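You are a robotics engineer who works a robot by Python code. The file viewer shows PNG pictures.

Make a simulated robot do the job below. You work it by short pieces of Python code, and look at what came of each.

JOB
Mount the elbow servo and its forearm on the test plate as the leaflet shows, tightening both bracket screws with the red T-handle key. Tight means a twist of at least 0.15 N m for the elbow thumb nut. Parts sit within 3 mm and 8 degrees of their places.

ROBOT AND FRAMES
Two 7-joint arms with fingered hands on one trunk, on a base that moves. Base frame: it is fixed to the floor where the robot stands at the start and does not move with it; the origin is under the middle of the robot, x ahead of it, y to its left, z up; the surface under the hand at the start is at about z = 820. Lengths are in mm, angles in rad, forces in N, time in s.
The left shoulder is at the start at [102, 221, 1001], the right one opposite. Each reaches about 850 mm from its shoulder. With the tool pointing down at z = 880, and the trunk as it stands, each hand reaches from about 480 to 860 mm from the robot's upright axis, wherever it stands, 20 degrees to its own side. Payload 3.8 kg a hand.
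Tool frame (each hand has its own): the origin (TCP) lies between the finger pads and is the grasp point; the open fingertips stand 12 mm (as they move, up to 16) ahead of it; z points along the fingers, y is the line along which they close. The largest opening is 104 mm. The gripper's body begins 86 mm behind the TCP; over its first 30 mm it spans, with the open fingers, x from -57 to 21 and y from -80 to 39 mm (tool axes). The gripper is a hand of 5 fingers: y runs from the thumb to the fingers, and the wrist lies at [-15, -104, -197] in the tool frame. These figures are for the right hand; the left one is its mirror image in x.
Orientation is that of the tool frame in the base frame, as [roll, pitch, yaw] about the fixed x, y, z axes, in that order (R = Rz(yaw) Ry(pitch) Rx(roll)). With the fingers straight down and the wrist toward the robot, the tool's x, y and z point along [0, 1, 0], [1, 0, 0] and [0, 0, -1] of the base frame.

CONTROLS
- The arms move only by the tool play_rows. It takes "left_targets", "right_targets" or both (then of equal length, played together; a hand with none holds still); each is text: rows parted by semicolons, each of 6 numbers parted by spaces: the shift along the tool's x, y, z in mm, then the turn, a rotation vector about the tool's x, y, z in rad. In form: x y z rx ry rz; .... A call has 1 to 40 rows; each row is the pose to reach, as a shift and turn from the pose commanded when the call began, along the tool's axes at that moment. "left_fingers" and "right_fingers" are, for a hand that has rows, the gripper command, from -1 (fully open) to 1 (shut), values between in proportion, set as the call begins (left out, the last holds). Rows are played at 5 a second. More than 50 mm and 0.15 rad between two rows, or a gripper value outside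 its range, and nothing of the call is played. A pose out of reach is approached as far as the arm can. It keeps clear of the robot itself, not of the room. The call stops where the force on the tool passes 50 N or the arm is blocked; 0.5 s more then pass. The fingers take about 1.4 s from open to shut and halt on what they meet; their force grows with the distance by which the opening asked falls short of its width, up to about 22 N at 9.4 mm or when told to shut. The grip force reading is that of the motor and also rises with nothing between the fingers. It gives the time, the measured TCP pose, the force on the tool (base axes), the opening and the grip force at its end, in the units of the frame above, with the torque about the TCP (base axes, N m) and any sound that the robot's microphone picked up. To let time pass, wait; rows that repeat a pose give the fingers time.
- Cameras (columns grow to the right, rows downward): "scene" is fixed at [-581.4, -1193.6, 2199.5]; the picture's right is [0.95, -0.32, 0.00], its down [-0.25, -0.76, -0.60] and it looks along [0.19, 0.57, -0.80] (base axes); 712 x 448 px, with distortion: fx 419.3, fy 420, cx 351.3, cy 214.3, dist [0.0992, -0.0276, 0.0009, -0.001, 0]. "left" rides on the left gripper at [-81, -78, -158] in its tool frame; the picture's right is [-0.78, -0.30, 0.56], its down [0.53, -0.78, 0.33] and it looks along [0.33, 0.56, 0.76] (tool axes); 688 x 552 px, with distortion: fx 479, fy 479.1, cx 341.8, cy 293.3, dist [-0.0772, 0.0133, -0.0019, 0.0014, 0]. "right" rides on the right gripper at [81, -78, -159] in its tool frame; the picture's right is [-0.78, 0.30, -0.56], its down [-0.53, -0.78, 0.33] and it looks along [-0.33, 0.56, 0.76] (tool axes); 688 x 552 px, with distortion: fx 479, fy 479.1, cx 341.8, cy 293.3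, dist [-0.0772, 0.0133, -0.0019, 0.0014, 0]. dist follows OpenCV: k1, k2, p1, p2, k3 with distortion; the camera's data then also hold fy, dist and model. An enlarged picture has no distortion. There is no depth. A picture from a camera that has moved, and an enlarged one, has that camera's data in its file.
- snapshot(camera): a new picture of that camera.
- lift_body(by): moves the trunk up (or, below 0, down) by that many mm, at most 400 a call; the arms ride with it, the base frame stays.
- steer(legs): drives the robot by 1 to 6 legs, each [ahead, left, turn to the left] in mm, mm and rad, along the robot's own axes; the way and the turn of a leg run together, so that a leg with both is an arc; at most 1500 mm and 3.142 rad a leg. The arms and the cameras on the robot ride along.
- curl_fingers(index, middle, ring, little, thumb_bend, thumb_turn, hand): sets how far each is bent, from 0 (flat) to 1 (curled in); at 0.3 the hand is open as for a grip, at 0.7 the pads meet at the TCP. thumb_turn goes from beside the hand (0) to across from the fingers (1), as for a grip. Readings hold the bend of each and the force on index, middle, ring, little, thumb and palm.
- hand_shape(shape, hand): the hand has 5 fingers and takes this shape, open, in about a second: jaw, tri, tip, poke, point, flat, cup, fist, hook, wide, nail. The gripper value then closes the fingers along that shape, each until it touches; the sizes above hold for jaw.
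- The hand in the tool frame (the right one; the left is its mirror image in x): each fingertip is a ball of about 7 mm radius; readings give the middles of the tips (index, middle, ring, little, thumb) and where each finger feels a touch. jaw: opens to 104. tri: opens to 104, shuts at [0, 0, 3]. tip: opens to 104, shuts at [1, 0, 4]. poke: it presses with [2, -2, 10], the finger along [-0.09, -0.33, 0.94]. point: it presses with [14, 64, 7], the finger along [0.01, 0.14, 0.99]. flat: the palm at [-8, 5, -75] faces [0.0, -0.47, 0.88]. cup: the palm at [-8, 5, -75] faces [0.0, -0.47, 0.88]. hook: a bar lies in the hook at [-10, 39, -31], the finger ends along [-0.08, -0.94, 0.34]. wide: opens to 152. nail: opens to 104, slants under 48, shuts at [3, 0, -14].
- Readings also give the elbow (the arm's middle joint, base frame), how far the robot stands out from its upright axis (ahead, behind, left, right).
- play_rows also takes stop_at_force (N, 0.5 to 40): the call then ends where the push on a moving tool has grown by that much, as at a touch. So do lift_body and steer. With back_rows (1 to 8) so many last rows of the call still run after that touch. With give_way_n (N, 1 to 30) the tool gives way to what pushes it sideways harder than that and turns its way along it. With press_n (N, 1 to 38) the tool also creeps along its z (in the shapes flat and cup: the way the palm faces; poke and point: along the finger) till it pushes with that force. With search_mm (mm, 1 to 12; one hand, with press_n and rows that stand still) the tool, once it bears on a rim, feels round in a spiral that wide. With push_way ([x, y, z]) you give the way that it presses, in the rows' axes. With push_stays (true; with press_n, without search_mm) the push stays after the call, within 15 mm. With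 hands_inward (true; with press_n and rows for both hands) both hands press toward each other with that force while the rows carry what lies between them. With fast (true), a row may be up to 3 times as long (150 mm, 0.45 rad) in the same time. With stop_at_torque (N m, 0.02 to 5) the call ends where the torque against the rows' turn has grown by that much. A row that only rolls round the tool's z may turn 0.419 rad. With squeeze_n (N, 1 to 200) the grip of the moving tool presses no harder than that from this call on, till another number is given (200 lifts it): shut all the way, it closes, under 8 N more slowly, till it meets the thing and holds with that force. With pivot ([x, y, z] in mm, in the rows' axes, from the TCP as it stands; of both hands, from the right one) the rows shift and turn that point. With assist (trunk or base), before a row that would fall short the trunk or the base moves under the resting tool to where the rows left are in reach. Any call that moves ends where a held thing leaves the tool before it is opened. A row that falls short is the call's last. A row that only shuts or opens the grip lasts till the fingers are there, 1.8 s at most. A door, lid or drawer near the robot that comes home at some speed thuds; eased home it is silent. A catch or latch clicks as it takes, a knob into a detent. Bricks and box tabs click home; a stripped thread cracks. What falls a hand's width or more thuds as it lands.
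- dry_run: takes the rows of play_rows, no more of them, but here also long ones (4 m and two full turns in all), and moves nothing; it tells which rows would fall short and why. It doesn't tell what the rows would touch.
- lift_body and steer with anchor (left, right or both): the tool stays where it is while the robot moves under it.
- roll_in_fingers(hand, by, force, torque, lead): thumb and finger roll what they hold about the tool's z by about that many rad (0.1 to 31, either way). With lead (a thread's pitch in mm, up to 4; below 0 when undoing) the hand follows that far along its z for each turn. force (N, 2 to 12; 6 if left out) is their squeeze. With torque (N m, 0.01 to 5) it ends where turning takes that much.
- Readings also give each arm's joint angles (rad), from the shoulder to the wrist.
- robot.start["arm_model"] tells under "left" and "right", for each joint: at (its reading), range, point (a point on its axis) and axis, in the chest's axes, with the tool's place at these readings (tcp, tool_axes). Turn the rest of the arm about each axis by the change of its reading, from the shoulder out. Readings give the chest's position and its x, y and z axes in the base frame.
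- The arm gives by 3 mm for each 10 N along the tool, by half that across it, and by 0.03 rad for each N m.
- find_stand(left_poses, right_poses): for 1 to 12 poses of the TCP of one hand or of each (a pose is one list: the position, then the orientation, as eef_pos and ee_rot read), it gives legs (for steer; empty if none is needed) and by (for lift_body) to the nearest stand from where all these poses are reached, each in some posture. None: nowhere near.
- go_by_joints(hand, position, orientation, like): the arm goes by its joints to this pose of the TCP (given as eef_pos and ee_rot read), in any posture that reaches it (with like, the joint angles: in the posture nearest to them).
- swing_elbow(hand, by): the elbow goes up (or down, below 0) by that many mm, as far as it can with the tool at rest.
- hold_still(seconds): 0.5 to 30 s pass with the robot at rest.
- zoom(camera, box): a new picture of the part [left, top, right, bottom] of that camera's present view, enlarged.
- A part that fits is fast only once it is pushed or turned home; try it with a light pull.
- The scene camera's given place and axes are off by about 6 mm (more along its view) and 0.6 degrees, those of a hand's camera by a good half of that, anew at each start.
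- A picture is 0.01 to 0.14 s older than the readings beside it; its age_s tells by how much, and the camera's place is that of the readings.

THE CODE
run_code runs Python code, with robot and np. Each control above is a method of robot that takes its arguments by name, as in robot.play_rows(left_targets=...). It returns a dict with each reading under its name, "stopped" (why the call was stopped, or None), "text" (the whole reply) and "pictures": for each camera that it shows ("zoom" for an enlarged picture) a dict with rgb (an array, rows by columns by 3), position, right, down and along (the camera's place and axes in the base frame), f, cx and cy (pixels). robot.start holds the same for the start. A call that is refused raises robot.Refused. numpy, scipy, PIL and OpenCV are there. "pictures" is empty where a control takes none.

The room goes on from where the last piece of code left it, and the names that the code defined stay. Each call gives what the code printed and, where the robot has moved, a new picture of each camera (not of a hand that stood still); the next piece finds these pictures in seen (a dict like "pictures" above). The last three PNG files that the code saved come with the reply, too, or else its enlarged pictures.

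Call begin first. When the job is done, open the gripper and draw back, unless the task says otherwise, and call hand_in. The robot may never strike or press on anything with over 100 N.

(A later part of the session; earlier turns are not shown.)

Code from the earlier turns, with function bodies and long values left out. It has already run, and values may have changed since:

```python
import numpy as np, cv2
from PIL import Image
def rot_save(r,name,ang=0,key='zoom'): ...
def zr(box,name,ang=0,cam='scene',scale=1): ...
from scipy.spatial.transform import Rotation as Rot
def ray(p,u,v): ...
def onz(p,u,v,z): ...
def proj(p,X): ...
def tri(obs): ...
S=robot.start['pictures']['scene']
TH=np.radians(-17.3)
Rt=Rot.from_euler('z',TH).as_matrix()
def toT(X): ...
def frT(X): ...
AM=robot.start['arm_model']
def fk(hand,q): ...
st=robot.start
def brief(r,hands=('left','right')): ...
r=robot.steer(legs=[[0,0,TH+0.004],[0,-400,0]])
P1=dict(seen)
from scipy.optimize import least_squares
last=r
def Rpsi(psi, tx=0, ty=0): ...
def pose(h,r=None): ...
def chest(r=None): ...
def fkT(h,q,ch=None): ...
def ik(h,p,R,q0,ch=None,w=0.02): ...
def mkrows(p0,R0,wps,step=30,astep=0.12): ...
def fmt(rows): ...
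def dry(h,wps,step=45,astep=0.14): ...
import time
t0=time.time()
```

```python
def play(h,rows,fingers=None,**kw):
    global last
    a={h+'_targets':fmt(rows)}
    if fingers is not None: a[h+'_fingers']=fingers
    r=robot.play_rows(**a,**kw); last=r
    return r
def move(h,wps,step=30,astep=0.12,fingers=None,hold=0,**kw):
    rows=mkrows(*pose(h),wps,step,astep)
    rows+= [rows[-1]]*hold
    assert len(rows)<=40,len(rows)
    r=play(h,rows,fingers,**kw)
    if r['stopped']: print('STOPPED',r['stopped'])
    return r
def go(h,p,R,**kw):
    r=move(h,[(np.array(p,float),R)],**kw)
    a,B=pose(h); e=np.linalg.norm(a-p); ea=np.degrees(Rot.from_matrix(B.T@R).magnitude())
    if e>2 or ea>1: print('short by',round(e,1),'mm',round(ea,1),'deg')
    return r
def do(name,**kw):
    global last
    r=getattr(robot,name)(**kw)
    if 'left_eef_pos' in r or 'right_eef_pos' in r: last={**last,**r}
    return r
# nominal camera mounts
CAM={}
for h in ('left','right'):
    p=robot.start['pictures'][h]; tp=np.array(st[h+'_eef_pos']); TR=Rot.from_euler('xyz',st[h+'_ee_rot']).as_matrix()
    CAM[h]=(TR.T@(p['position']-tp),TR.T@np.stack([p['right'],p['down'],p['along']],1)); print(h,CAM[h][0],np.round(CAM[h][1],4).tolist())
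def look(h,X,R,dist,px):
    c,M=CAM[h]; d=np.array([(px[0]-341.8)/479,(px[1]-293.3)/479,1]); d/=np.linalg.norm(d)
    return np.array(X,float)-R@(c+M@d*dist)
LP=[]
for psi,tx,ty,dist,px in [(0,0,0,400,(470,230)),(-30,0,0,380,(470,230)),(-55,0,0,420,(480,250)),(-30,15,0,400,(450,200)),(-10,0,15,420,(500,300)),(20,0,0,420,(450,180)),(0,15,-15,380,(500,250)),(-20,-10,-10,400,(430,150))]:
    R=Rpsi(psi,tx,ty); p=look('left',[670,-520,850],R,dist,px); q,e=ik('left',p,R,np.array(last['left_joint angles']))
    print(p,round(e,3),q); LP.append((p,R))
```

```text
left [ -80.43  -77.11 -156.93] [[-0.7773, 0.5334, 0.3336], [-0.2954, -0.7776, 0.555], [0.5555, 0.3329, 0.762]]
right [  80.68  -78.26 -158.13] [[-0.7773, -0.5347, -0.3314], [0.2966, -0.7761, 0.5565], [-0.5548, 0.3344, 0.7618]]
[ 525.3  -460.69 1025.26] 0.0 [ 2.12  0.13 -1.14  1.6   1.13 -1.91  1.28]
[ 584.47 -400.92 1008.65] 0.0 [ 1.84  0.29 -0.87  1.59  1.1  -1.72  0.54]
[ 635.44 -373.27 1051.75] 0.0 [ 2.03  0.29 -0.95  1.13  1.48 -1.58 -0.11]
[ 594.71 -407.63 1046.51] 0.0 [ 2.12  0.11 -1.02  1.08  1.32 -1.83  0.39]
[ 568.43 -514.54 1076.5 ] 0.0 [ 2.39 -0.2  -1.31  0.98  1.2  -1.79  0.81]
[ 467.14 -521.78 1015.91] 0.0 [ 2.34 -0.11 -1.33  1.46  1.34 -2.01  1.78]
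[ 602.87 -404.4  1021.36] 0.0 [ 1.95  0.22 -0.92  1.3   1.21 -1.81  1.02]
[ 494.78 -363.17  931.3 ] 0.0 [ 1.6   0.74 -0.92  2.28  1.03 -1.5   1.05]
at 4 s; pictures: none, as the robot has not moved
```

```python
def camT(p):
    return toT(p['position']), Rt.T@np.stack([p['right'],p['down'],p['along']],1)
def projT(p,X): return proj(p,frT(np.atleast_2d(X)))
def zoomat(cam,X,half,p=None):
    p=p or robot.snapshot(camera=cam)['pictures'][cam]
    u,v=projT(p,X)[0]; H,W=p['rgb'].shape[:2]; hh=half*H/W
    u=min(max(u,half),W-half); v=min(max(v,hh),H-hh)
    return robot.zoom(camera=cam,box=[int(round(u-half)),int(round(v-hh)),int(round(u+half)),int(round(v+hh))])['pictures']['zoom']
CAL={'left':[],'right':[]}
def calshot(h):
    p=robot.snapshot(camera=h)['pictures'][h]
    zs=[zoomat(h,X,110,p) for X in ([600,-520,835],[740,-450,900],[740,-600,900])]
    CAL[h].append(dict(full=p,zs=zs,pose=pose(h),q=last[h+'_joint angles']))
calshot('left')
for p,R in LP:
    go('left',p,R,hold=2); calshot('left')
    print(pose('left')[0]-p, np.degrees(Rot.from_matrix(R.T@pose('left')[1]).as_rotvec()), last['chest position'])
def sheet(ims,name,cols=3,w=460):
    ims=[cv2.resize(i,(w,int(w*i.shape[0]/i.shape[1])),interpolation=cv2.INTER_AREA) for i in ims]
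    hh=max(i.shape[0] for i in ims); rows=(len(ims)+cols-1)//cols
    out=np.zeros((rows*hh,cols*w,3),np.uint8)
    for k,i in enumerate(ims): out[(k//cols)*hh:(k//cols)*hh+i.shape[0],(k%cols)*w:(k%cols+1)*w]=i
    Image.fromarray(out).save(name)
sheet([c['full']['rgb'] for c in CAL['left']],'a.png')
sheet([c['zs'][0]['rgb'] for c in CAL['left']],'b.png')
```

```text
[ 0.96  0.15 -0.76] [-0.02  0.06 -0.18] [-56.4, -390.1, 1033.9]
[0.33 0.93 1.05] [-0.09 -0.23  0.19] [-56.6, -390.2, 1033.9]
[-0.38  0.25 -0.15] [ 0.03 -0.06  0.11] [-56.6, -390.1, 1034.4]
[-1.17 -1.58  0.09] [-0.01  0.13  0.04] [-58.0, -388.5, 1034.2]
[ 0.56 -0.14 -0.7 ] [ 0.12 -0.16 -0.31] [-58.2, -388.7, 1034.1]
short by 2.6 mm 0.2 deg
[1.38 0.11 2.19] [-0.21 -0.06  0.11] [-57.1, -389.3, 1033.3]
[-1.    0.4  -1.16] [-0.17  0.22 -0.01] [-61.1, -390.5, 1037.6]
[ 1.12  0.12 -0.  ] [ 0.23 -0.21 -0.24] [-59.1, -389.9, 1034.3]
at 18 s; pictures: scene, left, a.png, b.png
```

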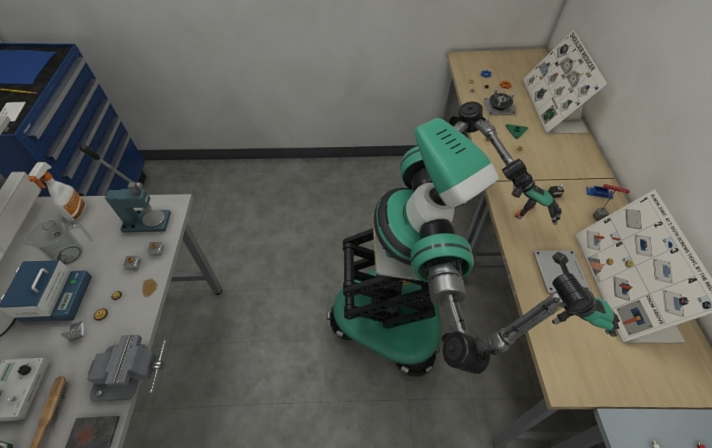

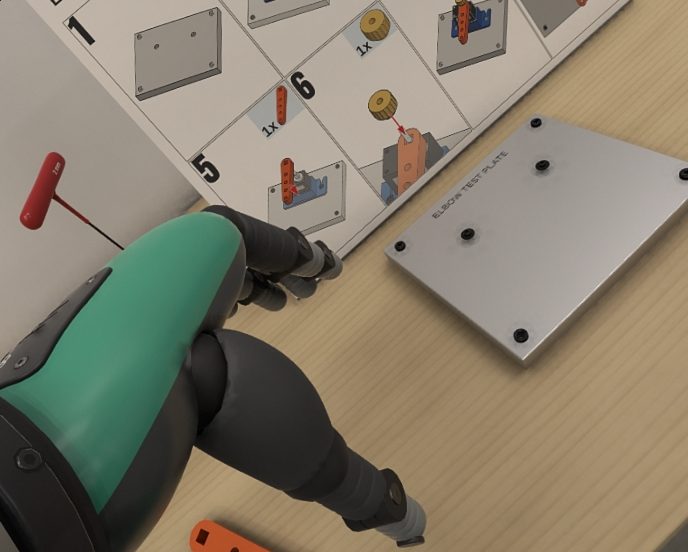

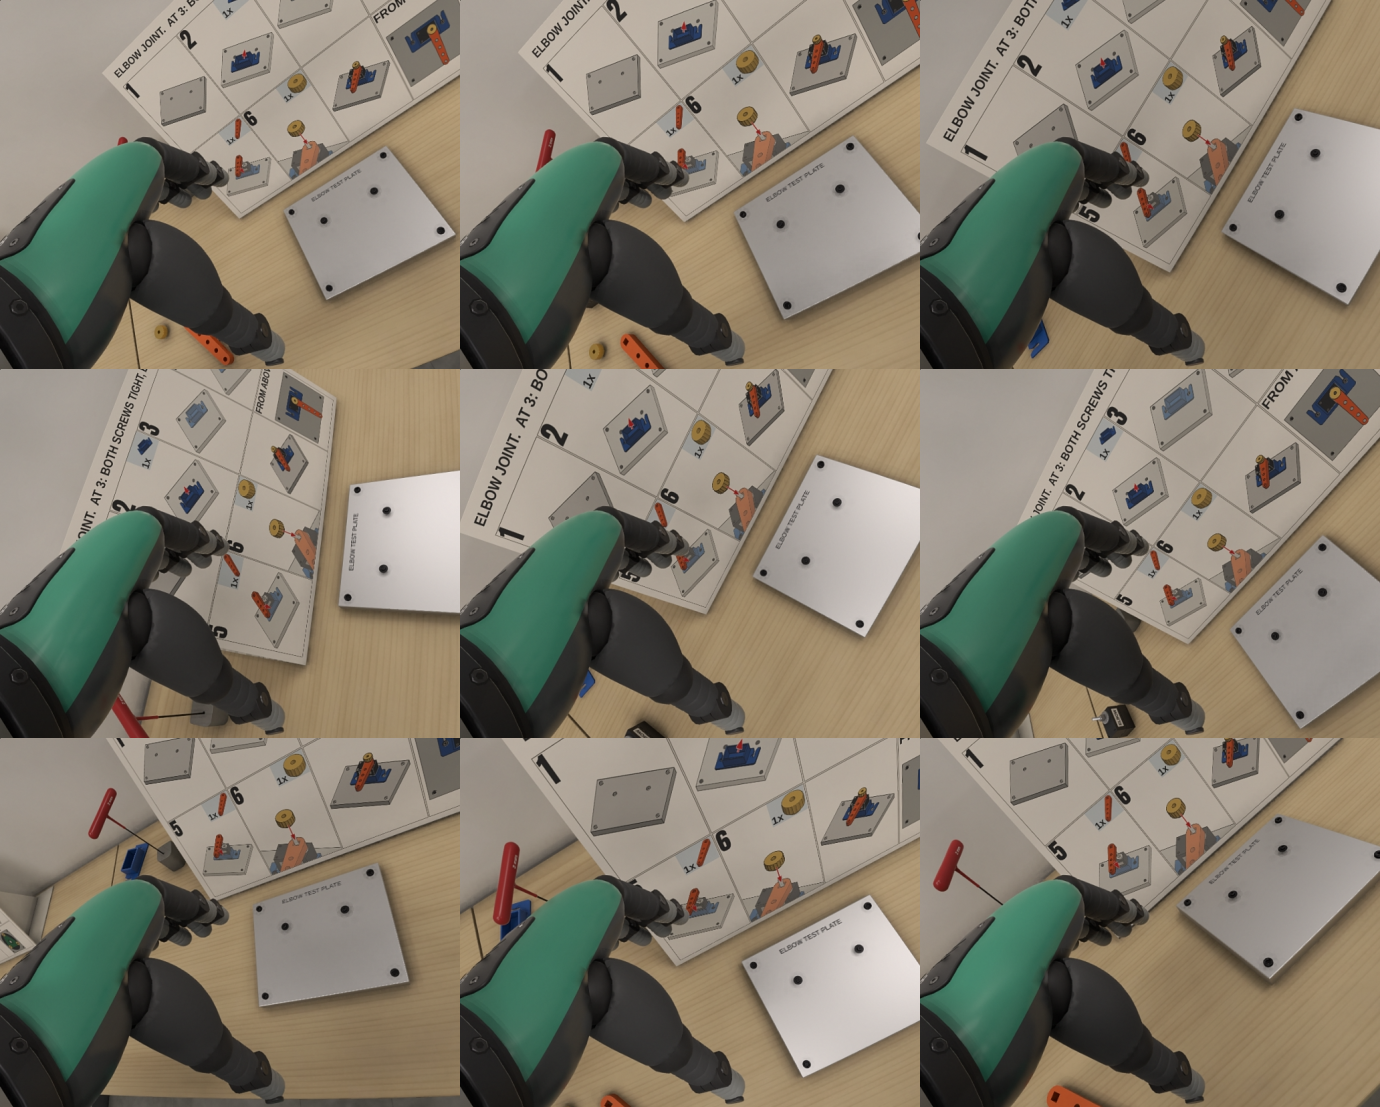

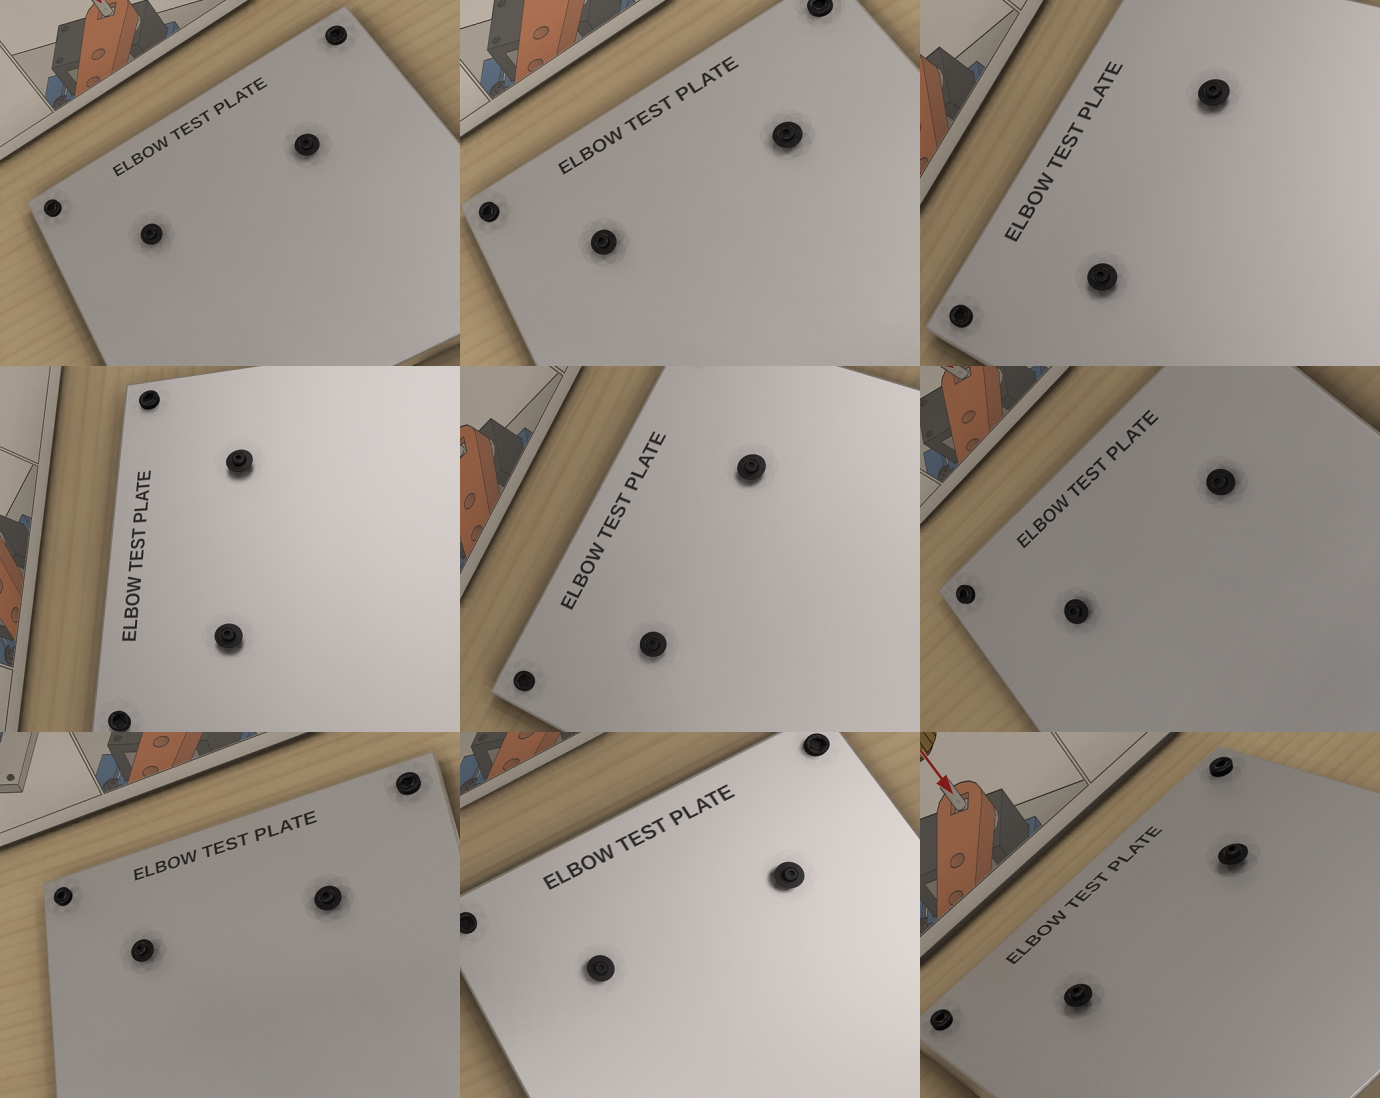

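```python
go('left',[480,-220,1020],Rpsi(0))
RP=[]
for psi,tx,ty,dist,px in [(0,0,0,400,(218,230)),(30,0,0,380,(218,230)),(55,0,0,420,(208,250)),(30,15,0,400,(238,200)),(10,0,-15,420,(188,300)),(-20,0,0,420,(238,180)),(0,15,15,380,(188,250)),(20,-10,10,400,(258,150)),(45,-10,0,360,(200,200))]:
    R=Rpsi(psi,tx,ty); p=look('right',[660,-530,850],R,dist,px); q,e=ik('right',p,R,np.array(last['right_joint angles']))
    print(p,round(e,3),q); RP.append((p,R))
for p,R in RP:
    assert p[2]>915 and p[0]<660
    go('right',p,R,hold=2); calshot('right')
    print(pose('right')[0]-p, np.degrees(Rot.from_matrix(R.T@pose('right')[1]).as_rotvec()), last['chest position'],last['right_joint angles'])
sheet([c['full']['rgb'] for c in CAL['right']],'a.png')
```

```text
[ 514.53 -587.69 1022.61] 0.0 [ 0.04  2.21  0.72  2.08  1.78 -1.16  0.95]
[ 573.13 -648.1  1006.08] 0.0 [-0.15  2.09  0.7   1.76  2.07 -1.01 -0.01]
[ 623.51 -676.45 1049.14] 0.0 [-0.4   2.32  0.82  1.18  2.54 -1.28 -0.79]
[ 582.69 -641.72 1043.97] 0.0 [-0.3   2.36  0.84  1.41  2.22 -1.33 -0.08]
[ 557.37 -534.5  1073.74] 0.0 [-0.11  2.54  0.89  1.79  1.84 -1.22  0.72]
[ 456.96 -526.43 1012.98] 0.0 [ 0.09  2.46  0.83  2.22  1.85 -1.3   1.55]
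[ 591.65 -643.57 1019.73] 0.0 [-0.29  2.26  0.77  1.5   2.19 -1.21  0.49]
[ 484.01 -685.    928.55] 0.0 [ 0.35  1.02  0.48  2.23  1.41 -1.47  0.2 ]
[ 609.31 -696.17  959.02] 0.0 [ 1.21  0.94 -0.26  1.59  1.49 -1.53 -0.42]
[-0.76 -0.53 -0.11] [-0.03  0.29 -0.35] [-57.8, -389.5, 1035.0] [0.119, 2.257, 0.625, 2.084, 1.833, -1.089, 0.925]
[-0.09 -0.95 -0.38] [-0.03 -0.17  0.14] [-58.1, -389.3, 1035.1] [-0.152, 2.087, 0.717, 1.761, 2.063, -1.021, -0.002]
[-0.79  0.03  1.36] [ 0.09  0.06 -0.01] [-58.1, -389.5, 1035.1] [-0.464, 2.286, 0.951, 1.171, 2.449, -1.314, -0.749]
short by 2.3 mm 0.5 deg
[ 2.   -0.04 -1.17] [0.05 0.13 0.47] [-58.0, -391.2, 1035.6] [-0.272, 2.388, 0.794, 1.41, 2.251, -1.318, -0.086]
short by 2.1 mm 0.4 deg
[-1.95  0.83  0.36] [-0.05 -0.3  -0.31] [-58.3, -388.7, 1031.6] [-0.192, 2.489, 1.019, 1.792, 1.765, -1.309, 0.731]
[ 0.06 -1.34 -0.68] [-0.15  0.17 -0.01] [-58.1, -388.9, 1034.4] [-0.091, 2.347, 1.021, 2.218, 1.749, -1.449, 1.585]
[-0.12  0.38  0.37] [ 0.23  0.27 -0.14] [-58.1, -389.0, 1034.6] [-0.442, 2.187, 1.025, 1.491, 2.044, -1.316, 0.546]
[0.52 0.31 0.55] [-0.18 -0.25 -0.09] [-57.9, -388.8, 1034.6] [-0.3, 1.333, 0.953, 2.234, 1.623, -1.117, 0.227]
[ 0.    0.59 -1.12] [ 0.11 -0.08  0.12] [-57.2, -390.6, 1031.6] [-0.475, 1.916, 0.92, 1.592, 2.239, -0.956, -0.59]
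at 36 s; pictures: scene, right, left, a.png
```

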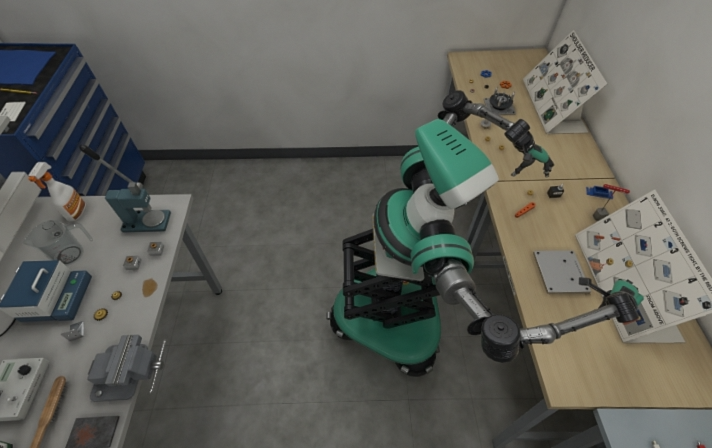

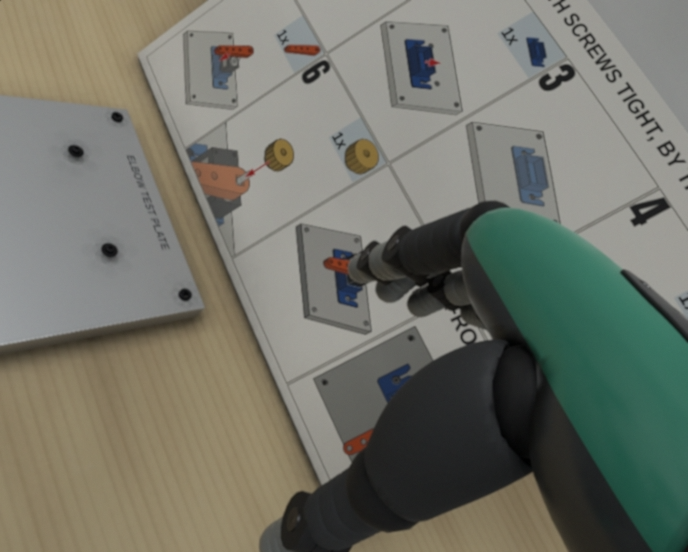

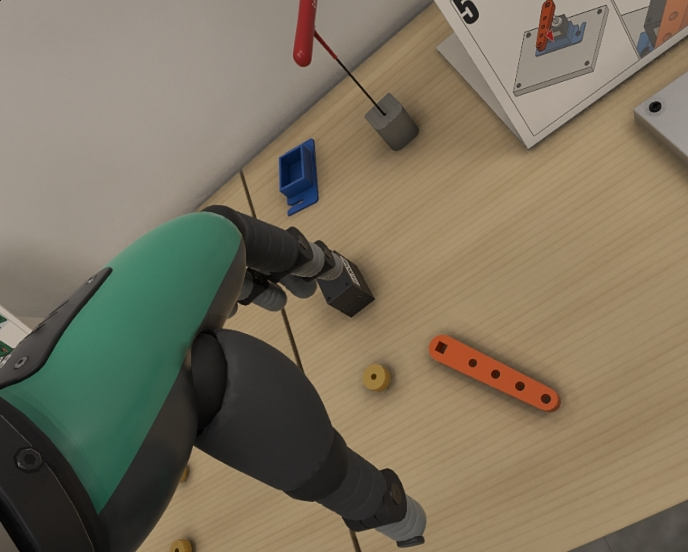

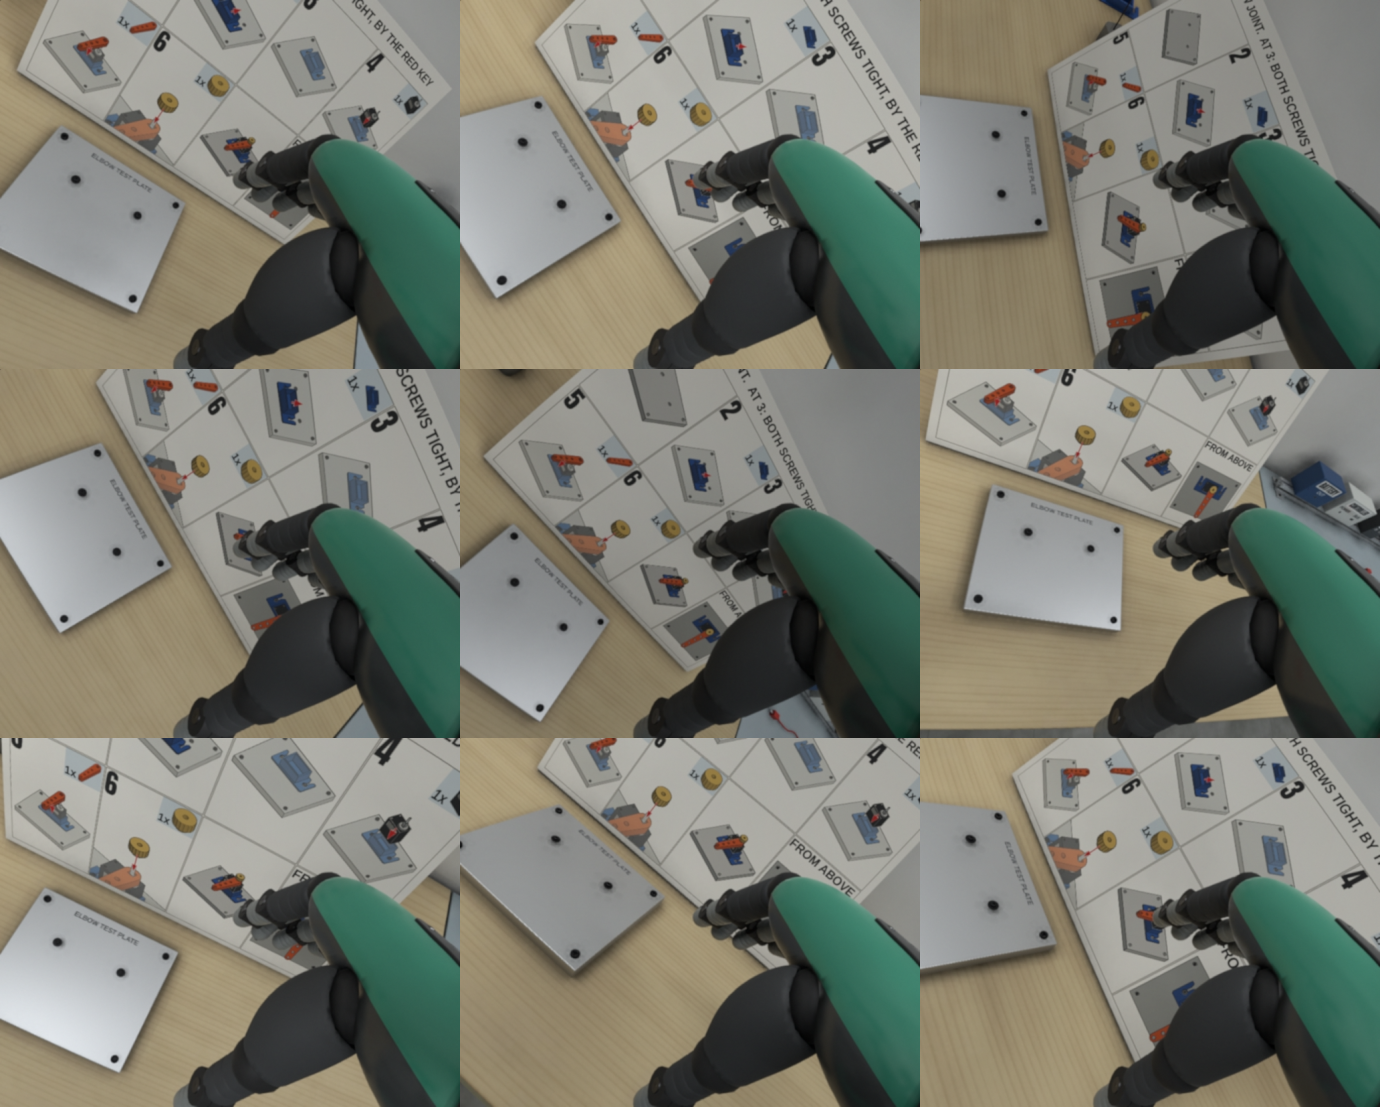

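```python
def rectify(p,O,e1,e2,W,H,s):
    gx,gy=np.meshgrid(np.arange(int(W*s))/s,np.arange(int(H*s))/s)
    X=frT(O+gx[...,None]*e1+gy[...,None]*e2).reshape(-1,3)-p['position']
    x=(X@p['right'])/(X@p['along']);y=(X@p['down'])/(X@p['along'])
    if p.get('dist') is not None:
        k1,k2,p1,p2,k3=p['dist'];r2=x*x+y*y;g=1+k1*r2+k2*r2*r2
        x,y=x*g+2*p1*x*y+p2*(r2+2*x*x),y*g+p1*(r2+2*y*y)+2*p2*x*y
    u=(x*p['f']+p['cx']).reshape(gx.shape).astype(np.float32);v=(y*p.get('fy',p['f'])+p['cy']).reshape(gx.shape).astype(np.float32)
    im=cv2.remap(p['rgb'],u,v,cv2.INTER_CUBIC); h,w=p['rgb'].shape[:2]
    return im,(u>1)&(u<w-2)&(v>1)&(v<h-2)
e2=-np.array([183,0,238.]);e2/=np.linalg.norm(e2)
PL={'leaf':(np.array([861,-355,1060.]),np.array([0,-1.,0]),e2,400,300),'plate':(np.array([645,-470,833.]),np.array([0,-1.,0]),np.array([-1.,0,0]),100,35)}
views=[(h,i,c) for h in CAL for i,c in enumerate(CAL[h])]
s=3
RECT={}
for k,(h,i,c) in enumerate(views):
    for pn,pl in PL.items():
        RECT[k,pn]=[(z,)+rectify(z,*pl,s) for z in (c['zs'] if pn=='leaf' else c['zs'][:1])]
def gray(im): return cv2.GaussianBlur(cv2.cvtColor(im,cv2.COLOR_RGB2GRAY).astype(np.float32),(0,0),1.0)
G={k:[gray(x[1]) for x in v] for k,v in RECT.items()}
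feats=[]
for pn,refs in (('leaf',[(0,1),(0,2),(9,1),(9,2)]),('plate',[(1,0)])):
    for k,j in refs:
        g=G[k,pn][j];m=cv2.erode(RECT[k,pn][j][2].astype(np.uint8),np.ones((51,51)),borderValue=0)
        dark=cv2.dilate((cv2.blur(g,(31,31))<45).astype(np.uint8),np.ones((61,61)))
        if pn=='leaf': m=m*(1-dark)
        cs=cv2.goodFeaturesToTrack(g,25,0.05,45 if pn=='leaf' else 20,mask=m,blockSize=9)
        for x,y in cs[:,0].astype(int): feats.append((pn,x,y,g[y-24:y+25,x-24:x+25]))
OBS=[]
for fi,(pn,x,y,T_) in enumerate(feats):
    O,a,b,_,_=PL[pn]
    for k in range(len(views)):
        best=None
        for j,(z,im,m) in enumerate(RECT[k,pn]):
            g=G[k,pn][j];x0=max(0,x-70);y0=max(0,y-70);sub=g[y0:y+71,x0:x+71]
            if not m[y,x]: continue
            cc=cv2.matchTemplate(sub,T_,cv2.TM_CCOEFF_NORMED);_,mx,_,(px,py)=cv2.minMaxLoc(cc)
            if mx<0.9 or px==0 or py==0 or px==cc.shape[1]-1 or py==cc.shape[0]-1: continue
            if not m[y0+py:y0+py+49,x0+px:x0+px+49].all(): continue
            dx=0.5*(cc[py,px-1]-cc[py,px+1])/(cc[py,px-1]-2*mx+cc[py,px+1]);dy=0.5*(cc[py-1,px]-cc[py+1,px])/(cc[py-1,px]-2*mx+cc[py+1,px])
            X=O+a*(x0+px+dx+24)/s+b*(y0+py+dy+24)/s
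            cpos,cM=camT(z);d=np.linalg.solve(cM,X-cpos)
            if best is None or mx>best[0]: best=(mx,d[:2]/d[2])
        if best: OBS.append((k,fi,*best[1]))
OBS=np.array(OBS);print(len(feats),len(OBS),np.bincount(OBS[:,0].astype(int)))
```

```text
74 983 [68 58 55 55 52 60 62 49 50 60 46 56 50 60 61 49 49 43]
at 36 s; pictures: none, as the robot has not moved
```

```python
from scipy.sparse import lil_matrix
cnt=np.bincount(OBS[:,1].astype(int),minlength=len(feats)); ok=cnt[OBS[:,1].astype(int)]>=5
OB=OBS[ok]; ids,inv=np.unique(OB[:,1].astype(int),return_inverse=True); kk=OB[:,0].astype(int)
X0=np.array([PL[feats[i][0]][0]+PL[feats[i][0]][1]*feats[i][1]/s+PL[feats[i][0]][2]*feats[i][2]/s for i in ids])
CP=np.array([camT(c['full'])[0] for h,i,c in views]); CM=np.array([Rot.from_matrix(camT(c['full'])[1]).as_matrix() for h,i,c in views]); hid=np.array([0 if h=='left' else 1 for h,i,c in views])
nv=len(views)
def unpack(x): return x[:12].reshape(2,6),x[12:12+6*nv].reshape(nv,6),x[12+6*nv:].reshape(-1,3)
def res(x,sp=0.4,sa=1.5):
    he,dv,X=unpack(x); d=he[hid]+dv
    P=CP+np.einsum('kij,kj->ki',CM,d[:,:3]); M=CM@Rot.from_rotvec(d[:,3:]/1000).as_matrix()
    c=np.einsum('kji,kj->ki',M[kk],X[inv]-P[kk])
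    e=(c[:,:2]/c[:,2:]-OB[:,2:])*479/0.1
    return np.r_[e.ravel(),(dv/np.array([sp]*3+[sa]*3)).ravel(),(he/np.array([4]*3+[8]*3)).ravel()]
x0=np.r_[np.zeros(12+6*nv),X0.ravel()]
t0=time.time()
def gn(res,x,n=8,robust=None,nobs=0):
    for it in range(n):
        r0=res(x); J=np.stack([(res(x+np.eye(1,len(x),i)[0]*1e-3)-r0)/1e-3 for i in range(len(x))],1)
        w=np.ones(len(r0))
        if robust and it>0: w[:nobs]=1/np.sqrt(1+(r0[:nobs]/robust)**2)
        A=(J*w[:,None]); H=A.T@A; x=x-np.linalg.solve(H+1e-9*np.eye(len(x)),A.T@(r0*w))
    return x,np.linalg.inv(H+1e-9*np.eye(len(x)))
xs,cov=gn(res,x0,10,2.0,2*len(OB))
he,dv,X=unpack(xs); e=res(xs)[:2*len(OB)]*0.1
print(time.time()-t0,'median px',np.median(abs(e)),np.percentile(abs(e),90)); print(he,np.sqrt(np.diag(cov))[:12]); print(dv)
print(X[[feats[i][0]=='plate' for i in ids]])
```

```text
1.5331010818481445 median px 0.041494495746996124 0.13251207916586666
[[-3.77  0.58 -8.96 -3.33  2.12 -6.23]
 [-0.85 -0.4   6.48  1.05  1.53  5.19]] [0.53 0.38 1.13 1.01 0.97 1.11 0.52 0.38 1.08 1.03 0.95 1.09]
[[ 0.35 -0.6  -1.09  0.77  0.15 -0.34]
 [-0.43  0.12  0.07  0.79  0.74  0.5 ]
 [ 0.33  0.19  0.14 -1.23 -0.99 -0.59]
 [ 0.34  0.29 -0.08 -0.93  0.86  0.42]
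 [-0.33 -0.14  0.59  0.06 -1.59  1.19]
 [ 0.23  0.12  0.6   0.01  2.08  0.76]
 [-0.61 -0.03 -0.02 -0.54  0.55 -0.15]
 [-0.69  0.18 -0.07  0.87 -1.48 -1.09]
 [ 0.76 -0.13 -0.22  0.09 -0.24 -0.92]
 [ 0.48  0.62  0.77 -1.45 -1.01 -0.23]
 [-0.1  -0.07 -0.74  0.27  0.2   0.05]
 [-0.49  0.87 -0.48 -0.71  0.33 -0.37]
 [-0.11 -0.25  0.37 -0.3   0.99  1.41]
 [ 0.37 -0.12  0.1  -0.84  0.23 -0.82]
 [-0.65 -0.49 -0.36  0.38 -1.11  0.1 ]
 [ 0.02  0.39  0.56  1.38 -0.71  0.37]
 [-0.08 -0.93 -0.45  1.45  0.14 -0.1 ]
 [ 0.57 -0.02  0.29 -0.14  0.99 -0.23]]
[[ 630.88 -491.75  833.9 ]
 [ 631.97 -555.67  833.99]
 [ 632.55 -535.65  833.9 ]
 [ 632.44 -517.95  833.9 ]
 [ 630.51 -481.59  833.86]
 [ 631.63 -546.91  833.89]
 [ 630.45 -525.45  833.91]
 [ 630.27 -498.58  833.89]
 [ 629.98 -507.06  833.92]]
at 36 s; pictures: none, as the robot has not moved
```

```python
def res2(x,sp=0.5,sa=1.2):
    fs=x[-2:]; he,dv,X=unpack(x[:-2]); d=he[hid]+dv
    P=CP+np.einsum('kij,kj->ki',CM,d[:,:3]); M=CM@Rot.from_rotvec(d[:,3:]/1000).as_matrix()
    c=np.einsum('kji,kj->ki',M[kk],X[inv]-P[kk])
    e=(c[:,:2]/c[:,2:]*(1+fs[hid[kk]][:,None]/1000)-OB[:,2:])*479/0.1
    return np.r_[e.ravel(),(dv/np.array([sp]*3+[sa]*3)).ravel(),(he/np.array([4,4,8]+[8]*3)).ravel(),fs/20]
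x2,cov2=gn(res2,np.r_[xs,0,0],8,2.0,2*len(OB))
he2,dv2,X2=unpack(x2[:-2]); e=res2(x2)[:2*len(OB)]*0.1
print(np.median(abs(e)),he2,x2[-2:],np.sqrt(np.diag(cov2))[-2:],dv2.std(0),X2[-1])
# nominal mount, averaged
for h in CAL:
    a=[(c['pose'][1].T@(camT(c['full'])[0]-c['pose'][0])) for c in CAL[h]]; print(h,np.mean(a,0),np.std(a,0))
    Ms=Rot.from_matrix([c['pose'][1].T@camT(c['full'])[1] for c in CAL[h]]); print((Ms.mean().inv()*Ms).as_rotvec().std(0)*1000)
    CAM[h]=(np.mean(a,0),Ms.mean().as_matrix())
HE={'left':he2[0],'right':he2[1]}; FS={'left':x2[-2]/1000,'right':x2[-1]/1000}
def fix(p,h):
    q=dict(p); M=Rot.from_matrix(np.stack([p['right'],p['down'],p['along']],1)).as_matrix()
    q['position']=p['position']+M@HE[h][:3]; M=M@Rot.from_rotvec(HE[h][3:]/1000).as_matrix()
    q['right'],q['down'],q['along']=M.T; q['f']=p['f']*(1+FS[h])
    if 'fy' in p: q['fy']=p['fy']*(1+FS[h])
    return q
ims=[]
for h in ('left','right'):
    tp,TR=pose(h); tips=np.array(last[h+'_fingertips'])
    for ti in (0,4):
        z=zoomat(h,tp+TR@tips[ti],50); im=z['rgb'].copy()
        for zz,col in ((z,(255,0,0)),(fix(z,h),(0,255,0))):
            X=tp+TR@tips[ti]; u,v=projT(zz,X)[0]; dd=np.linalg.norm(X-camT(zz)[0])
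            cv2.circle(im,(int(u),int(v)),int(7*zz['f']/dd),col,2)
        ims.append(im)
sheet(ims,'a.png',2,600)
```

```text
0.04131333467301982 [[-3.82  0.53 -9.35 -3.69  2.36 -6.55]
 [-0.65 -0.34  5.92  0.98  1.18  4.78]] [0.02 0.67] [0.83 0.83] [0.49 0.46 0.52 0.67 0.8  0.67] [ 629.75 -507.14  834.06]
left [ -80.61  -77.35 -158.8 ] [0.61 0.55 0.91]
[1.55 1.15 1.34]
right [  81.97  -77.63 -159.55] [0.86 0.93 0.88]
[1.   1.52 0.96]
at 36 s; pictures: a.png
```

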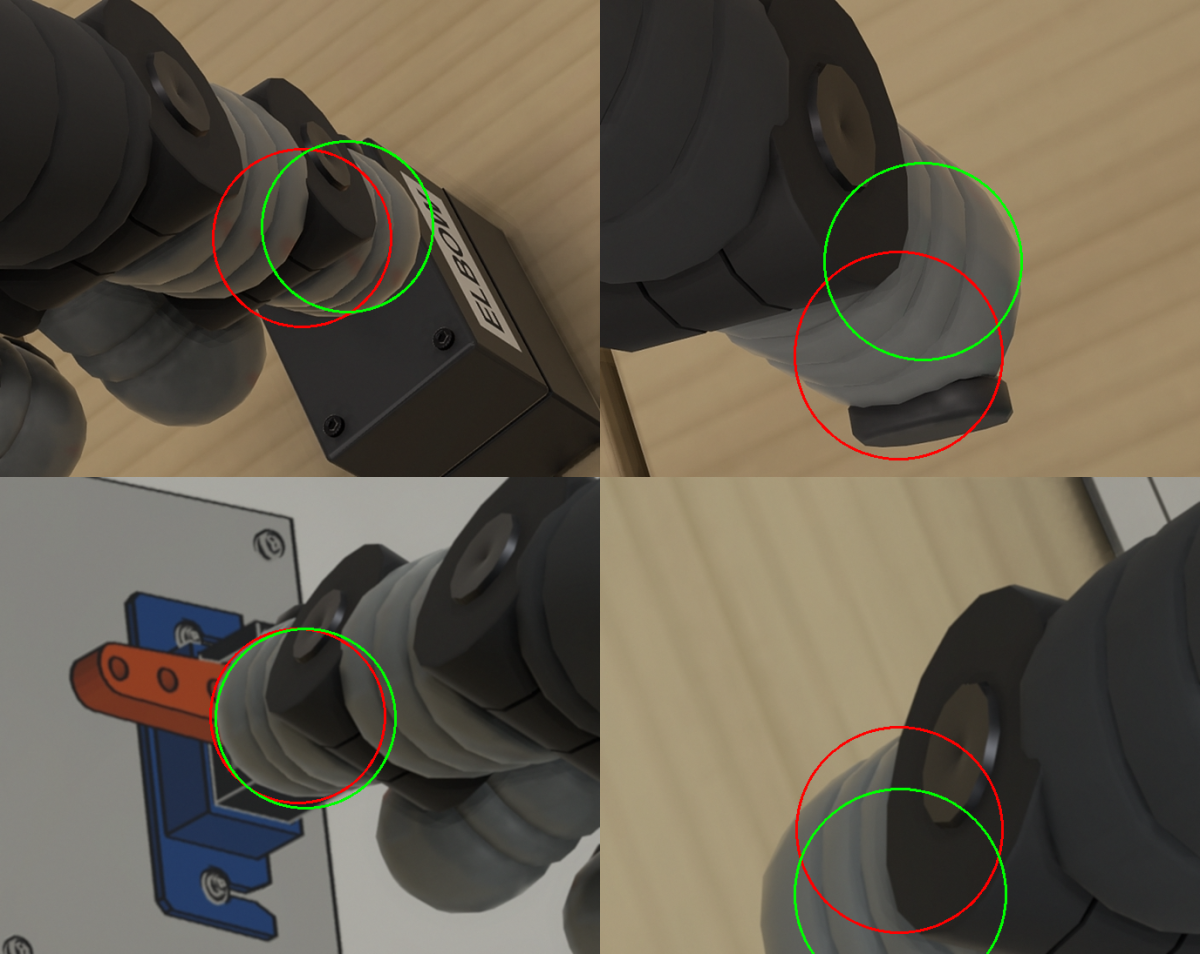

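```python
x3,_=gn(lambda x:res2(x,1.0,2.0),x2,3,2.0,2*len(OB))
he3,dv3,X3=unpack(x3[:-2])
def H(p,R): T=np.eye(4);T[:3,:3]=R;T[:3,3]=p;return T
tr=[]
for k,(h,i,c) in enumerate(views):
    d=he3[hid[k]]+dv3[k]; Tc=H(CP[k]+CM[k]@d[:3],CM[k]@Rot.from_rotvec(d[3:]/1000).as_matrix())
    Tm=H(*CAM[h])@H(he3[hid[k]][:3],Rot.from_rotvec(he3[hid[k]][3:]/1000).as_matrix())
    tr.append(Tc@np.linalg.inv(Tm))
for k in range(1,18):
    if k==9: continue
    h,i,c=views[k]; tgt=(LP[i-1] if h=='left' else RP[i])
    cmd=tr[k-1]@np.linalg.inv(H(*views[k-1][2]['pose']))@H(*tgt)
    print(h,'true-cmd',tr[k][:3,3]-cmd[:3,3],Rot.from_matrix(tr[k][:3,:3]@cmd[:3,:3].T).as_rotvec()*1000,'read-true',c['pose'][0]-tr[k][:3,3],Rot.from_matrix(c['pose'][1]@tr[k][:3,:3].T).as_rotvec()*1000)
for i in range(4):
    r=robot.snapshot(camera='left'); print(r.keys() if i==0 else '',r['pictures']['left']['position'],r.get('left_eef_pos'),r.get('time_s'))
for i in range(4):
    r=robot.hold_still(seconds=0.5); print(r['left_eef_pos'],r['left_ee_rot'],r['right_eef_pos'],r['time_s'],robot.snapshot(camera='left')['pictures']['left']['position'])
print(r['text'])
```

```text
left true-cmd [-0.36  0.9   0.11] [2.72 0.21 4.36] read-true [ 0.48 -0.25 -0.8 ] [ 0.65 -1.48 -1.52]
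left true-cmd [ 0.58  0.44 -0.34] [-3.68 -2.02 -5.93] read-true [0.35 0.16 0.72] [0.08 1.16 1.16]
left true-cmd [-0.76  0.09  1.31] [-0.49  1.78 -1.31] read-true [ 0.74  0.37 -0.8 ] [0.48 0.54 0.55]
left true-cmd [ 0.11 -0.15 -0.1 ] [ 3.85 -1.95  1.02] read-true [-0.52 -1.08 -0.6 ] [-1.74  1.31 -1.73]
left true-cmd [ 0.39 -0.91 -1.36] [-5.28  3.4   3.58] read-true [-0.5  -0.22  0.27] [ 0.88 -1.06  0.52]
left true-cmd [0.57 0.34 0.89] [ 1.7  -4.95 -3.22] read-true [ 0.38 -0.44  1.46] [-0.54  0.18  1.82]
left true-cmd [-0.52  0.18  0.52] [ 3.65 -2.99  1.13] read-true [-0.32  0.03 -0.3 ] [-0.35  0.13  0.61]
left true-cmd [ 0.2  -0.2  -0.08] [-2.62  5.48  4.67] read-true [ 0.56  0.25 -0.22] [-0.15  0.54 -1.29]
right true-cmd [ 0.16 -1.26  0.58] [-0.97 -1.87 -1.12] read-true [-0.39  0.38 -0.65] [-0.38  1.2  -0.53]
right true-cmd [0.13 0.12 0.76] [-3.26  1.5  -1.3 ] read-true [-1.26  0.29 -0.1 ] [2.16 1.43 0.97]
right true-cmd [-0.38  0.63 -0.4 ] [ 1.73  2.28 -7.18] read-true [ 1.07 -0.41 -0.74] [ 0.03 -0.17 -0.3 ]
right true-cmd [-0.58  0.7  -0.22] [-3.77  1.08  4.69] read-true [-0.26 -0.27 -0.16] [-1.41 -1.6   0.47]
right true-cmd [ 0.14 -0.17 -0.59] [ 2.28 -5.    0.85] read-true [-0.24 -1.57 -0.42] [-1.76 -0.06 -0.19]
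right true-cmd [-0.34 -0.93  0.58] [3.24 2.57 2.17] read-true [-0.04 -0.27 -0.41] [ 0.38  0.78 -0.19]
right true-cmd [ 1.47  0.61 -1.03] [-2.01 -2.73  0.23] read-true [-1.07 -0.51  1.24] [-0.79 -1.16 -0.29]
right true-cmd [-0.77 -1.16 -0.31] [-2.44 -1.32 -2.18] read-true [-0.34  1.23  0.57] [-0.43  0.83 -0.36]
dict_keys(['stopped', 'text', 'taken', 'pictures']) [ 292.9 -406.2 1178.5] None None
 [ 292.9 -406.2 1178.5] None None
 [ 292.9 -406.2 1178.5] None None
 [ 292.9 -406.2 1178.5] None None
[391.3, -353.6, 1020.4] [-3.141, 0.001, 1.264] [374.8, -845.4, 957.9] 36.6 [ 292.8 -406.3 1178.5]
[391.3, -353.6, 1020.4] [-3.141, 0.001, 1.264] [374.7, -845.5, 957.9] 37.1 [ 292.8 -406.3 1178.6]
[391.3, -353.6, 1020.4] [-3.141, 0.001, 1.264] [374.7, -845.5, 957.8] 37.6 [ 292.8 -406.3 1178.5]
[391.3, -353.6, 1020.4] [-3.141, 0.001, 1.264] [374.7, -845.5, 957.9] 38.1 [ 292.8 -406.3 1178.5]
time_s: 38.1
left_eef_pos: [391.3, -353.6, 1020.4]
left_ee_rot: [-3.141, 0.001, 1.264]
left_force: [-0.5, 0.1, -0.5]
left_mean force: [-0.16, -0.12, 0.03]
left_wrist_torque: [-0.01, -0.05, 0.0]
left_grip_width: 103.8
left_gripper_force: 0.1
left_shape: jaw
left_bend: [0.3, 0.3, 0.3, 0.3, 0.3, 0.97]
left_finger forces: [0.0, 0.0, 0.0, 0.0, 0.0, 0.0]
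left_fingertips: [[-6.0, 58.1, 3.0], [11.1, 59.8, 4.3], [27.1, 59.7, -0.9], [42.7, 57.2, -19.0], [-0.3, -58.9, 2.4]]
left_joint angles: [2.386, 1.058, -1.452, 2.171, 1.524, -1.599, 1.094]
left_elbow: [249.1, 0.1, 1103.1]
right_eef_pos: [374.7, -845.5, 957.9]
right_ee_rot: [2.968, 0.001, 2.052]
right_force: [-0.6, 0.7, -0.1]
right_mean force: [0.1, 0.2, 0.4]
right_wrist_torque: [-0.02, -0.01, 0.0]
right_grip_width: 103.8
right_gripper_force: 0.1
right_shape: jaw
right_bend: [0.3, 0.3, 0.3, 0.3, 0.3, 0.97]
right_finger forces: [0.0, 0.1, 0.0, 0.0, 0.0, 0.0]
right_fingertips: [[5.2, 57.8, 3.3], [-10.8, 58.3, 4.4], [-28.2, 58.9, 0.7], [-43.5, 57.6, -19.1], [0.0, -59.1, 1.7]]
right_joint angles: [-0.475, 1.916, 0.92, 1.592, 2.238, -0.956, -0.59]
right_elbow: [-64.3, -896.1, 1093.6]
trunk travel left (down, up): [-116.0, 340.0]
robot x, y, heading: [-107.4, -372.7, -0.292]
stands out: [679.0, 351.0, 527.0, 555.0]
chest position: [-57.2, -390.7, 1031.6]
chest axes: [[0.9148, -0.2717, -0.2989], [0.2848, 0.9586, 0.0], [0.2865, -0.0852, 0.9543]]
at 38 s; pictures: scene
```

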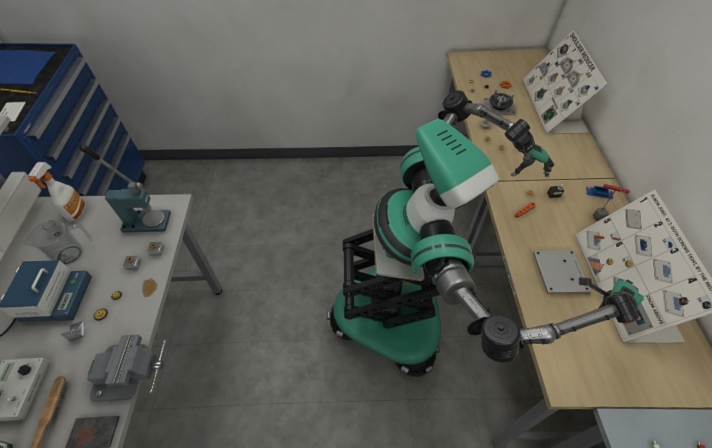

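```python
HE={'left':he3[0],'right':he3[1]}; FS={'left':x3[-2]/1000,'right':x3[-1]/1000}; print(HE,FS)
XREF=X3.copy()
last=r
go('right',[480,-700,1000],Rpsi(20))
r=do('steer',legs=[[70,0,0]]); brief(r); print(r['robot x, y, heading'],chest()[0])
for p,R in [([846,-160,840],Rpsi(-15.6)),([846,-160,950],Rpsi(-15.6)),([760,-130,930],Rpsi(-15.6))]:
    print(ik('left',np.array(p,float),R,np.array(last['left_joint angles'])))
r=do('hand_shape',shape='tri',hand='left'); print(r['left_fingertips'])
go('left',[740,-110,960],Rpsi(-15.6),hold=1); brief(last,['left'])
B1=fix(zoomat('left',[846,-160,830],85),'left')
```

```text
{'left': array([-3.48,  0.49, -8.46, -3.73,  2.35, -6.42]), 'right': array([-0.93, -0.37,  6.62,  0.81,  1.16,  4.75])} {'left': np.float64(-0.0001946583458752046), 'right': np.float64(0.0008078206114980053)}
short by 2.0 mm 0.4 deg
t 41.0 stopped: None
left T [ 545.31 -219.05 1021.3 ] psi -0.3 z [0.001, -0.001, -1.0] F [-0.84  0.68  0.1 ] Tq [0.007, 0.013, -0.01] w 103.8 ff [0.1, 0.0, 0.1, 0.0, 0.0, 0.0] q [2.386, 1.058, -1.45, 2.171, 1.524, -1.599, 1.094]
right T [ 547.08 -697.88 1001.1 ] psi 20.5 z [-0.001, 0.004, -1.0] F [ 0.88 -0.14 -0.3 ] Tq [0.012, -0.038, -0.01] w 103.8 ff [0.0, 0.0, 0.1, 0.1, 0.0, 0.1] q [-0.049, 1.618, 0.899, 2.08, 1.74, -1.393, 0.253]
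[-48.3, -395.0, -0.291] [ 128.78 -388.58 1031.8 ]
(array([ 1.86,  0.53, -1.49,  0.86,  1.48, -0.98,  0.06]), np.float64(1.3990623626364743e-05))
(array([ 2.05,  0.45, -1.46,  0.72,  1.54, -1.16, -0.01]), np.float64(1.6905329513886214e-05))
(array([ 2.06,  0.87, -1.53,  1.37,  1.5 , -1.14,  0.25]), np.float64(5.023579742582234e-06))
[[-8.9, 57.6, 3.2], [8.7, 59.3, 3.7], [25.6, -7.0, -51.4], [36.9, -8.6, -56.2], [-0.3, -58.9, 2.4]]
short by 2.0 mm 0.2 deg
t 44.2 stopped: None
left T [ 741.81 -110.82  959.7 ] psi -15.8 z [0.002, -0.0, -1.0] F [-0.    1.36 -0.2 ] Tq [0.057, 0.018, 0.03] w 102.1 ff [0.1, 0.1, 0.0, 0.0, 0.1, 0.1] q [2.126, 0.939, -1.531, 1.424, 1.548, -1.199, 0.222]
at 44 s; pictures: scene, right, left, 137_zoom.png
```

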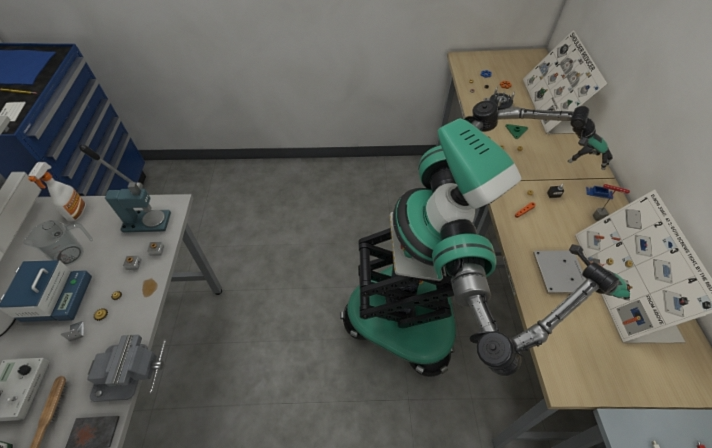

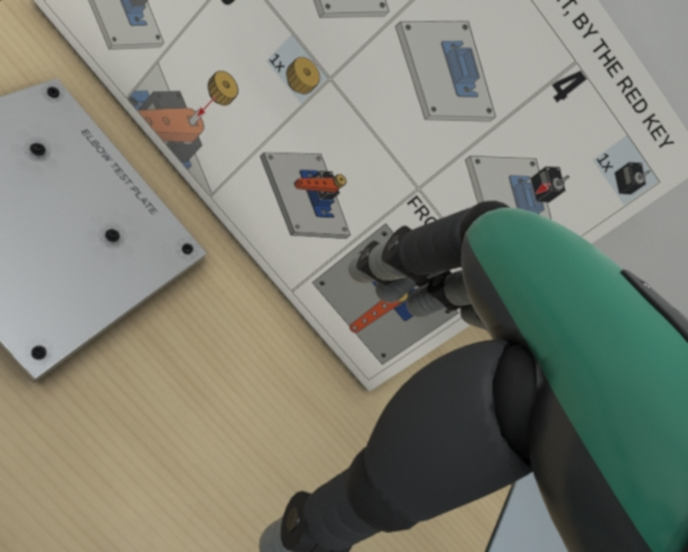

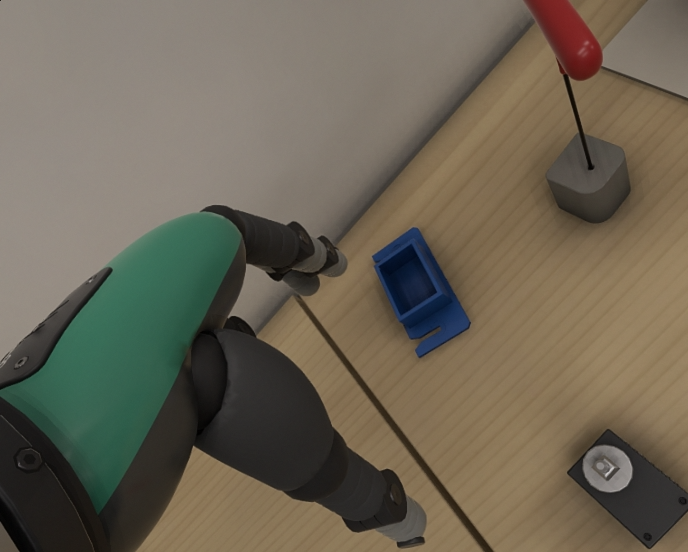

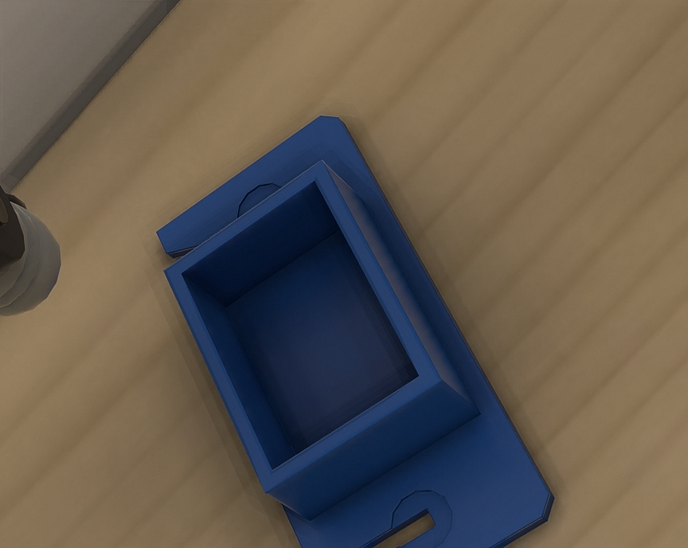

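```python
V1=fix(seen['left'],'left')
def Z(h,X,half,name=None):
    p=fix(robot.snapshot(camera=h)['pictures'][h],h)
    z=fix(zoomat(h,X,half,p),h)
    if name: Image.fromarray(z['rgb']).save(name)
    return z
def onT(p,u,v,z): return toT(onz(p,u,v,z))
def triT(obs):
    X,e=tri(obs); return toT(X),e
print([onT(B1,*q,843) for q in [(165,270),(323,161),(442,379),(266,492)]])
B1b=Z('left',[835,-160,830],95,'a.png')
go('left',[735,-175,925],Rpsi(0),hold=1); brief(last,['left'])
B2=Z('left',[835,-160,830],95,'b.png')
```

```text
[array([ 867.32, -136.4 ,  843.  ]), array([ 857.72, -171.33,  843.  ]), array([ 807.63, -157.93,  843.  ]), array([ 816.91, -122.73,  843.  ])]
t 45.4 stopped: None
left T [ 735.01 -175.05  924.4 ] psi 0.1 z [0.002, -0.003, -1.0] F [ 0.36 -0.83 -0.4 ] Tq [0.001, 0.032, -0.05] w 102.1 ff [0.0, 0.0, 0.0, 0.0, 0.0, 0.1] q [2.119, 0.848, -1.614, 1.59, 1.295, -1.23, 0.784]
at 45 s; pictures: scene, left, a.png, b.png
```

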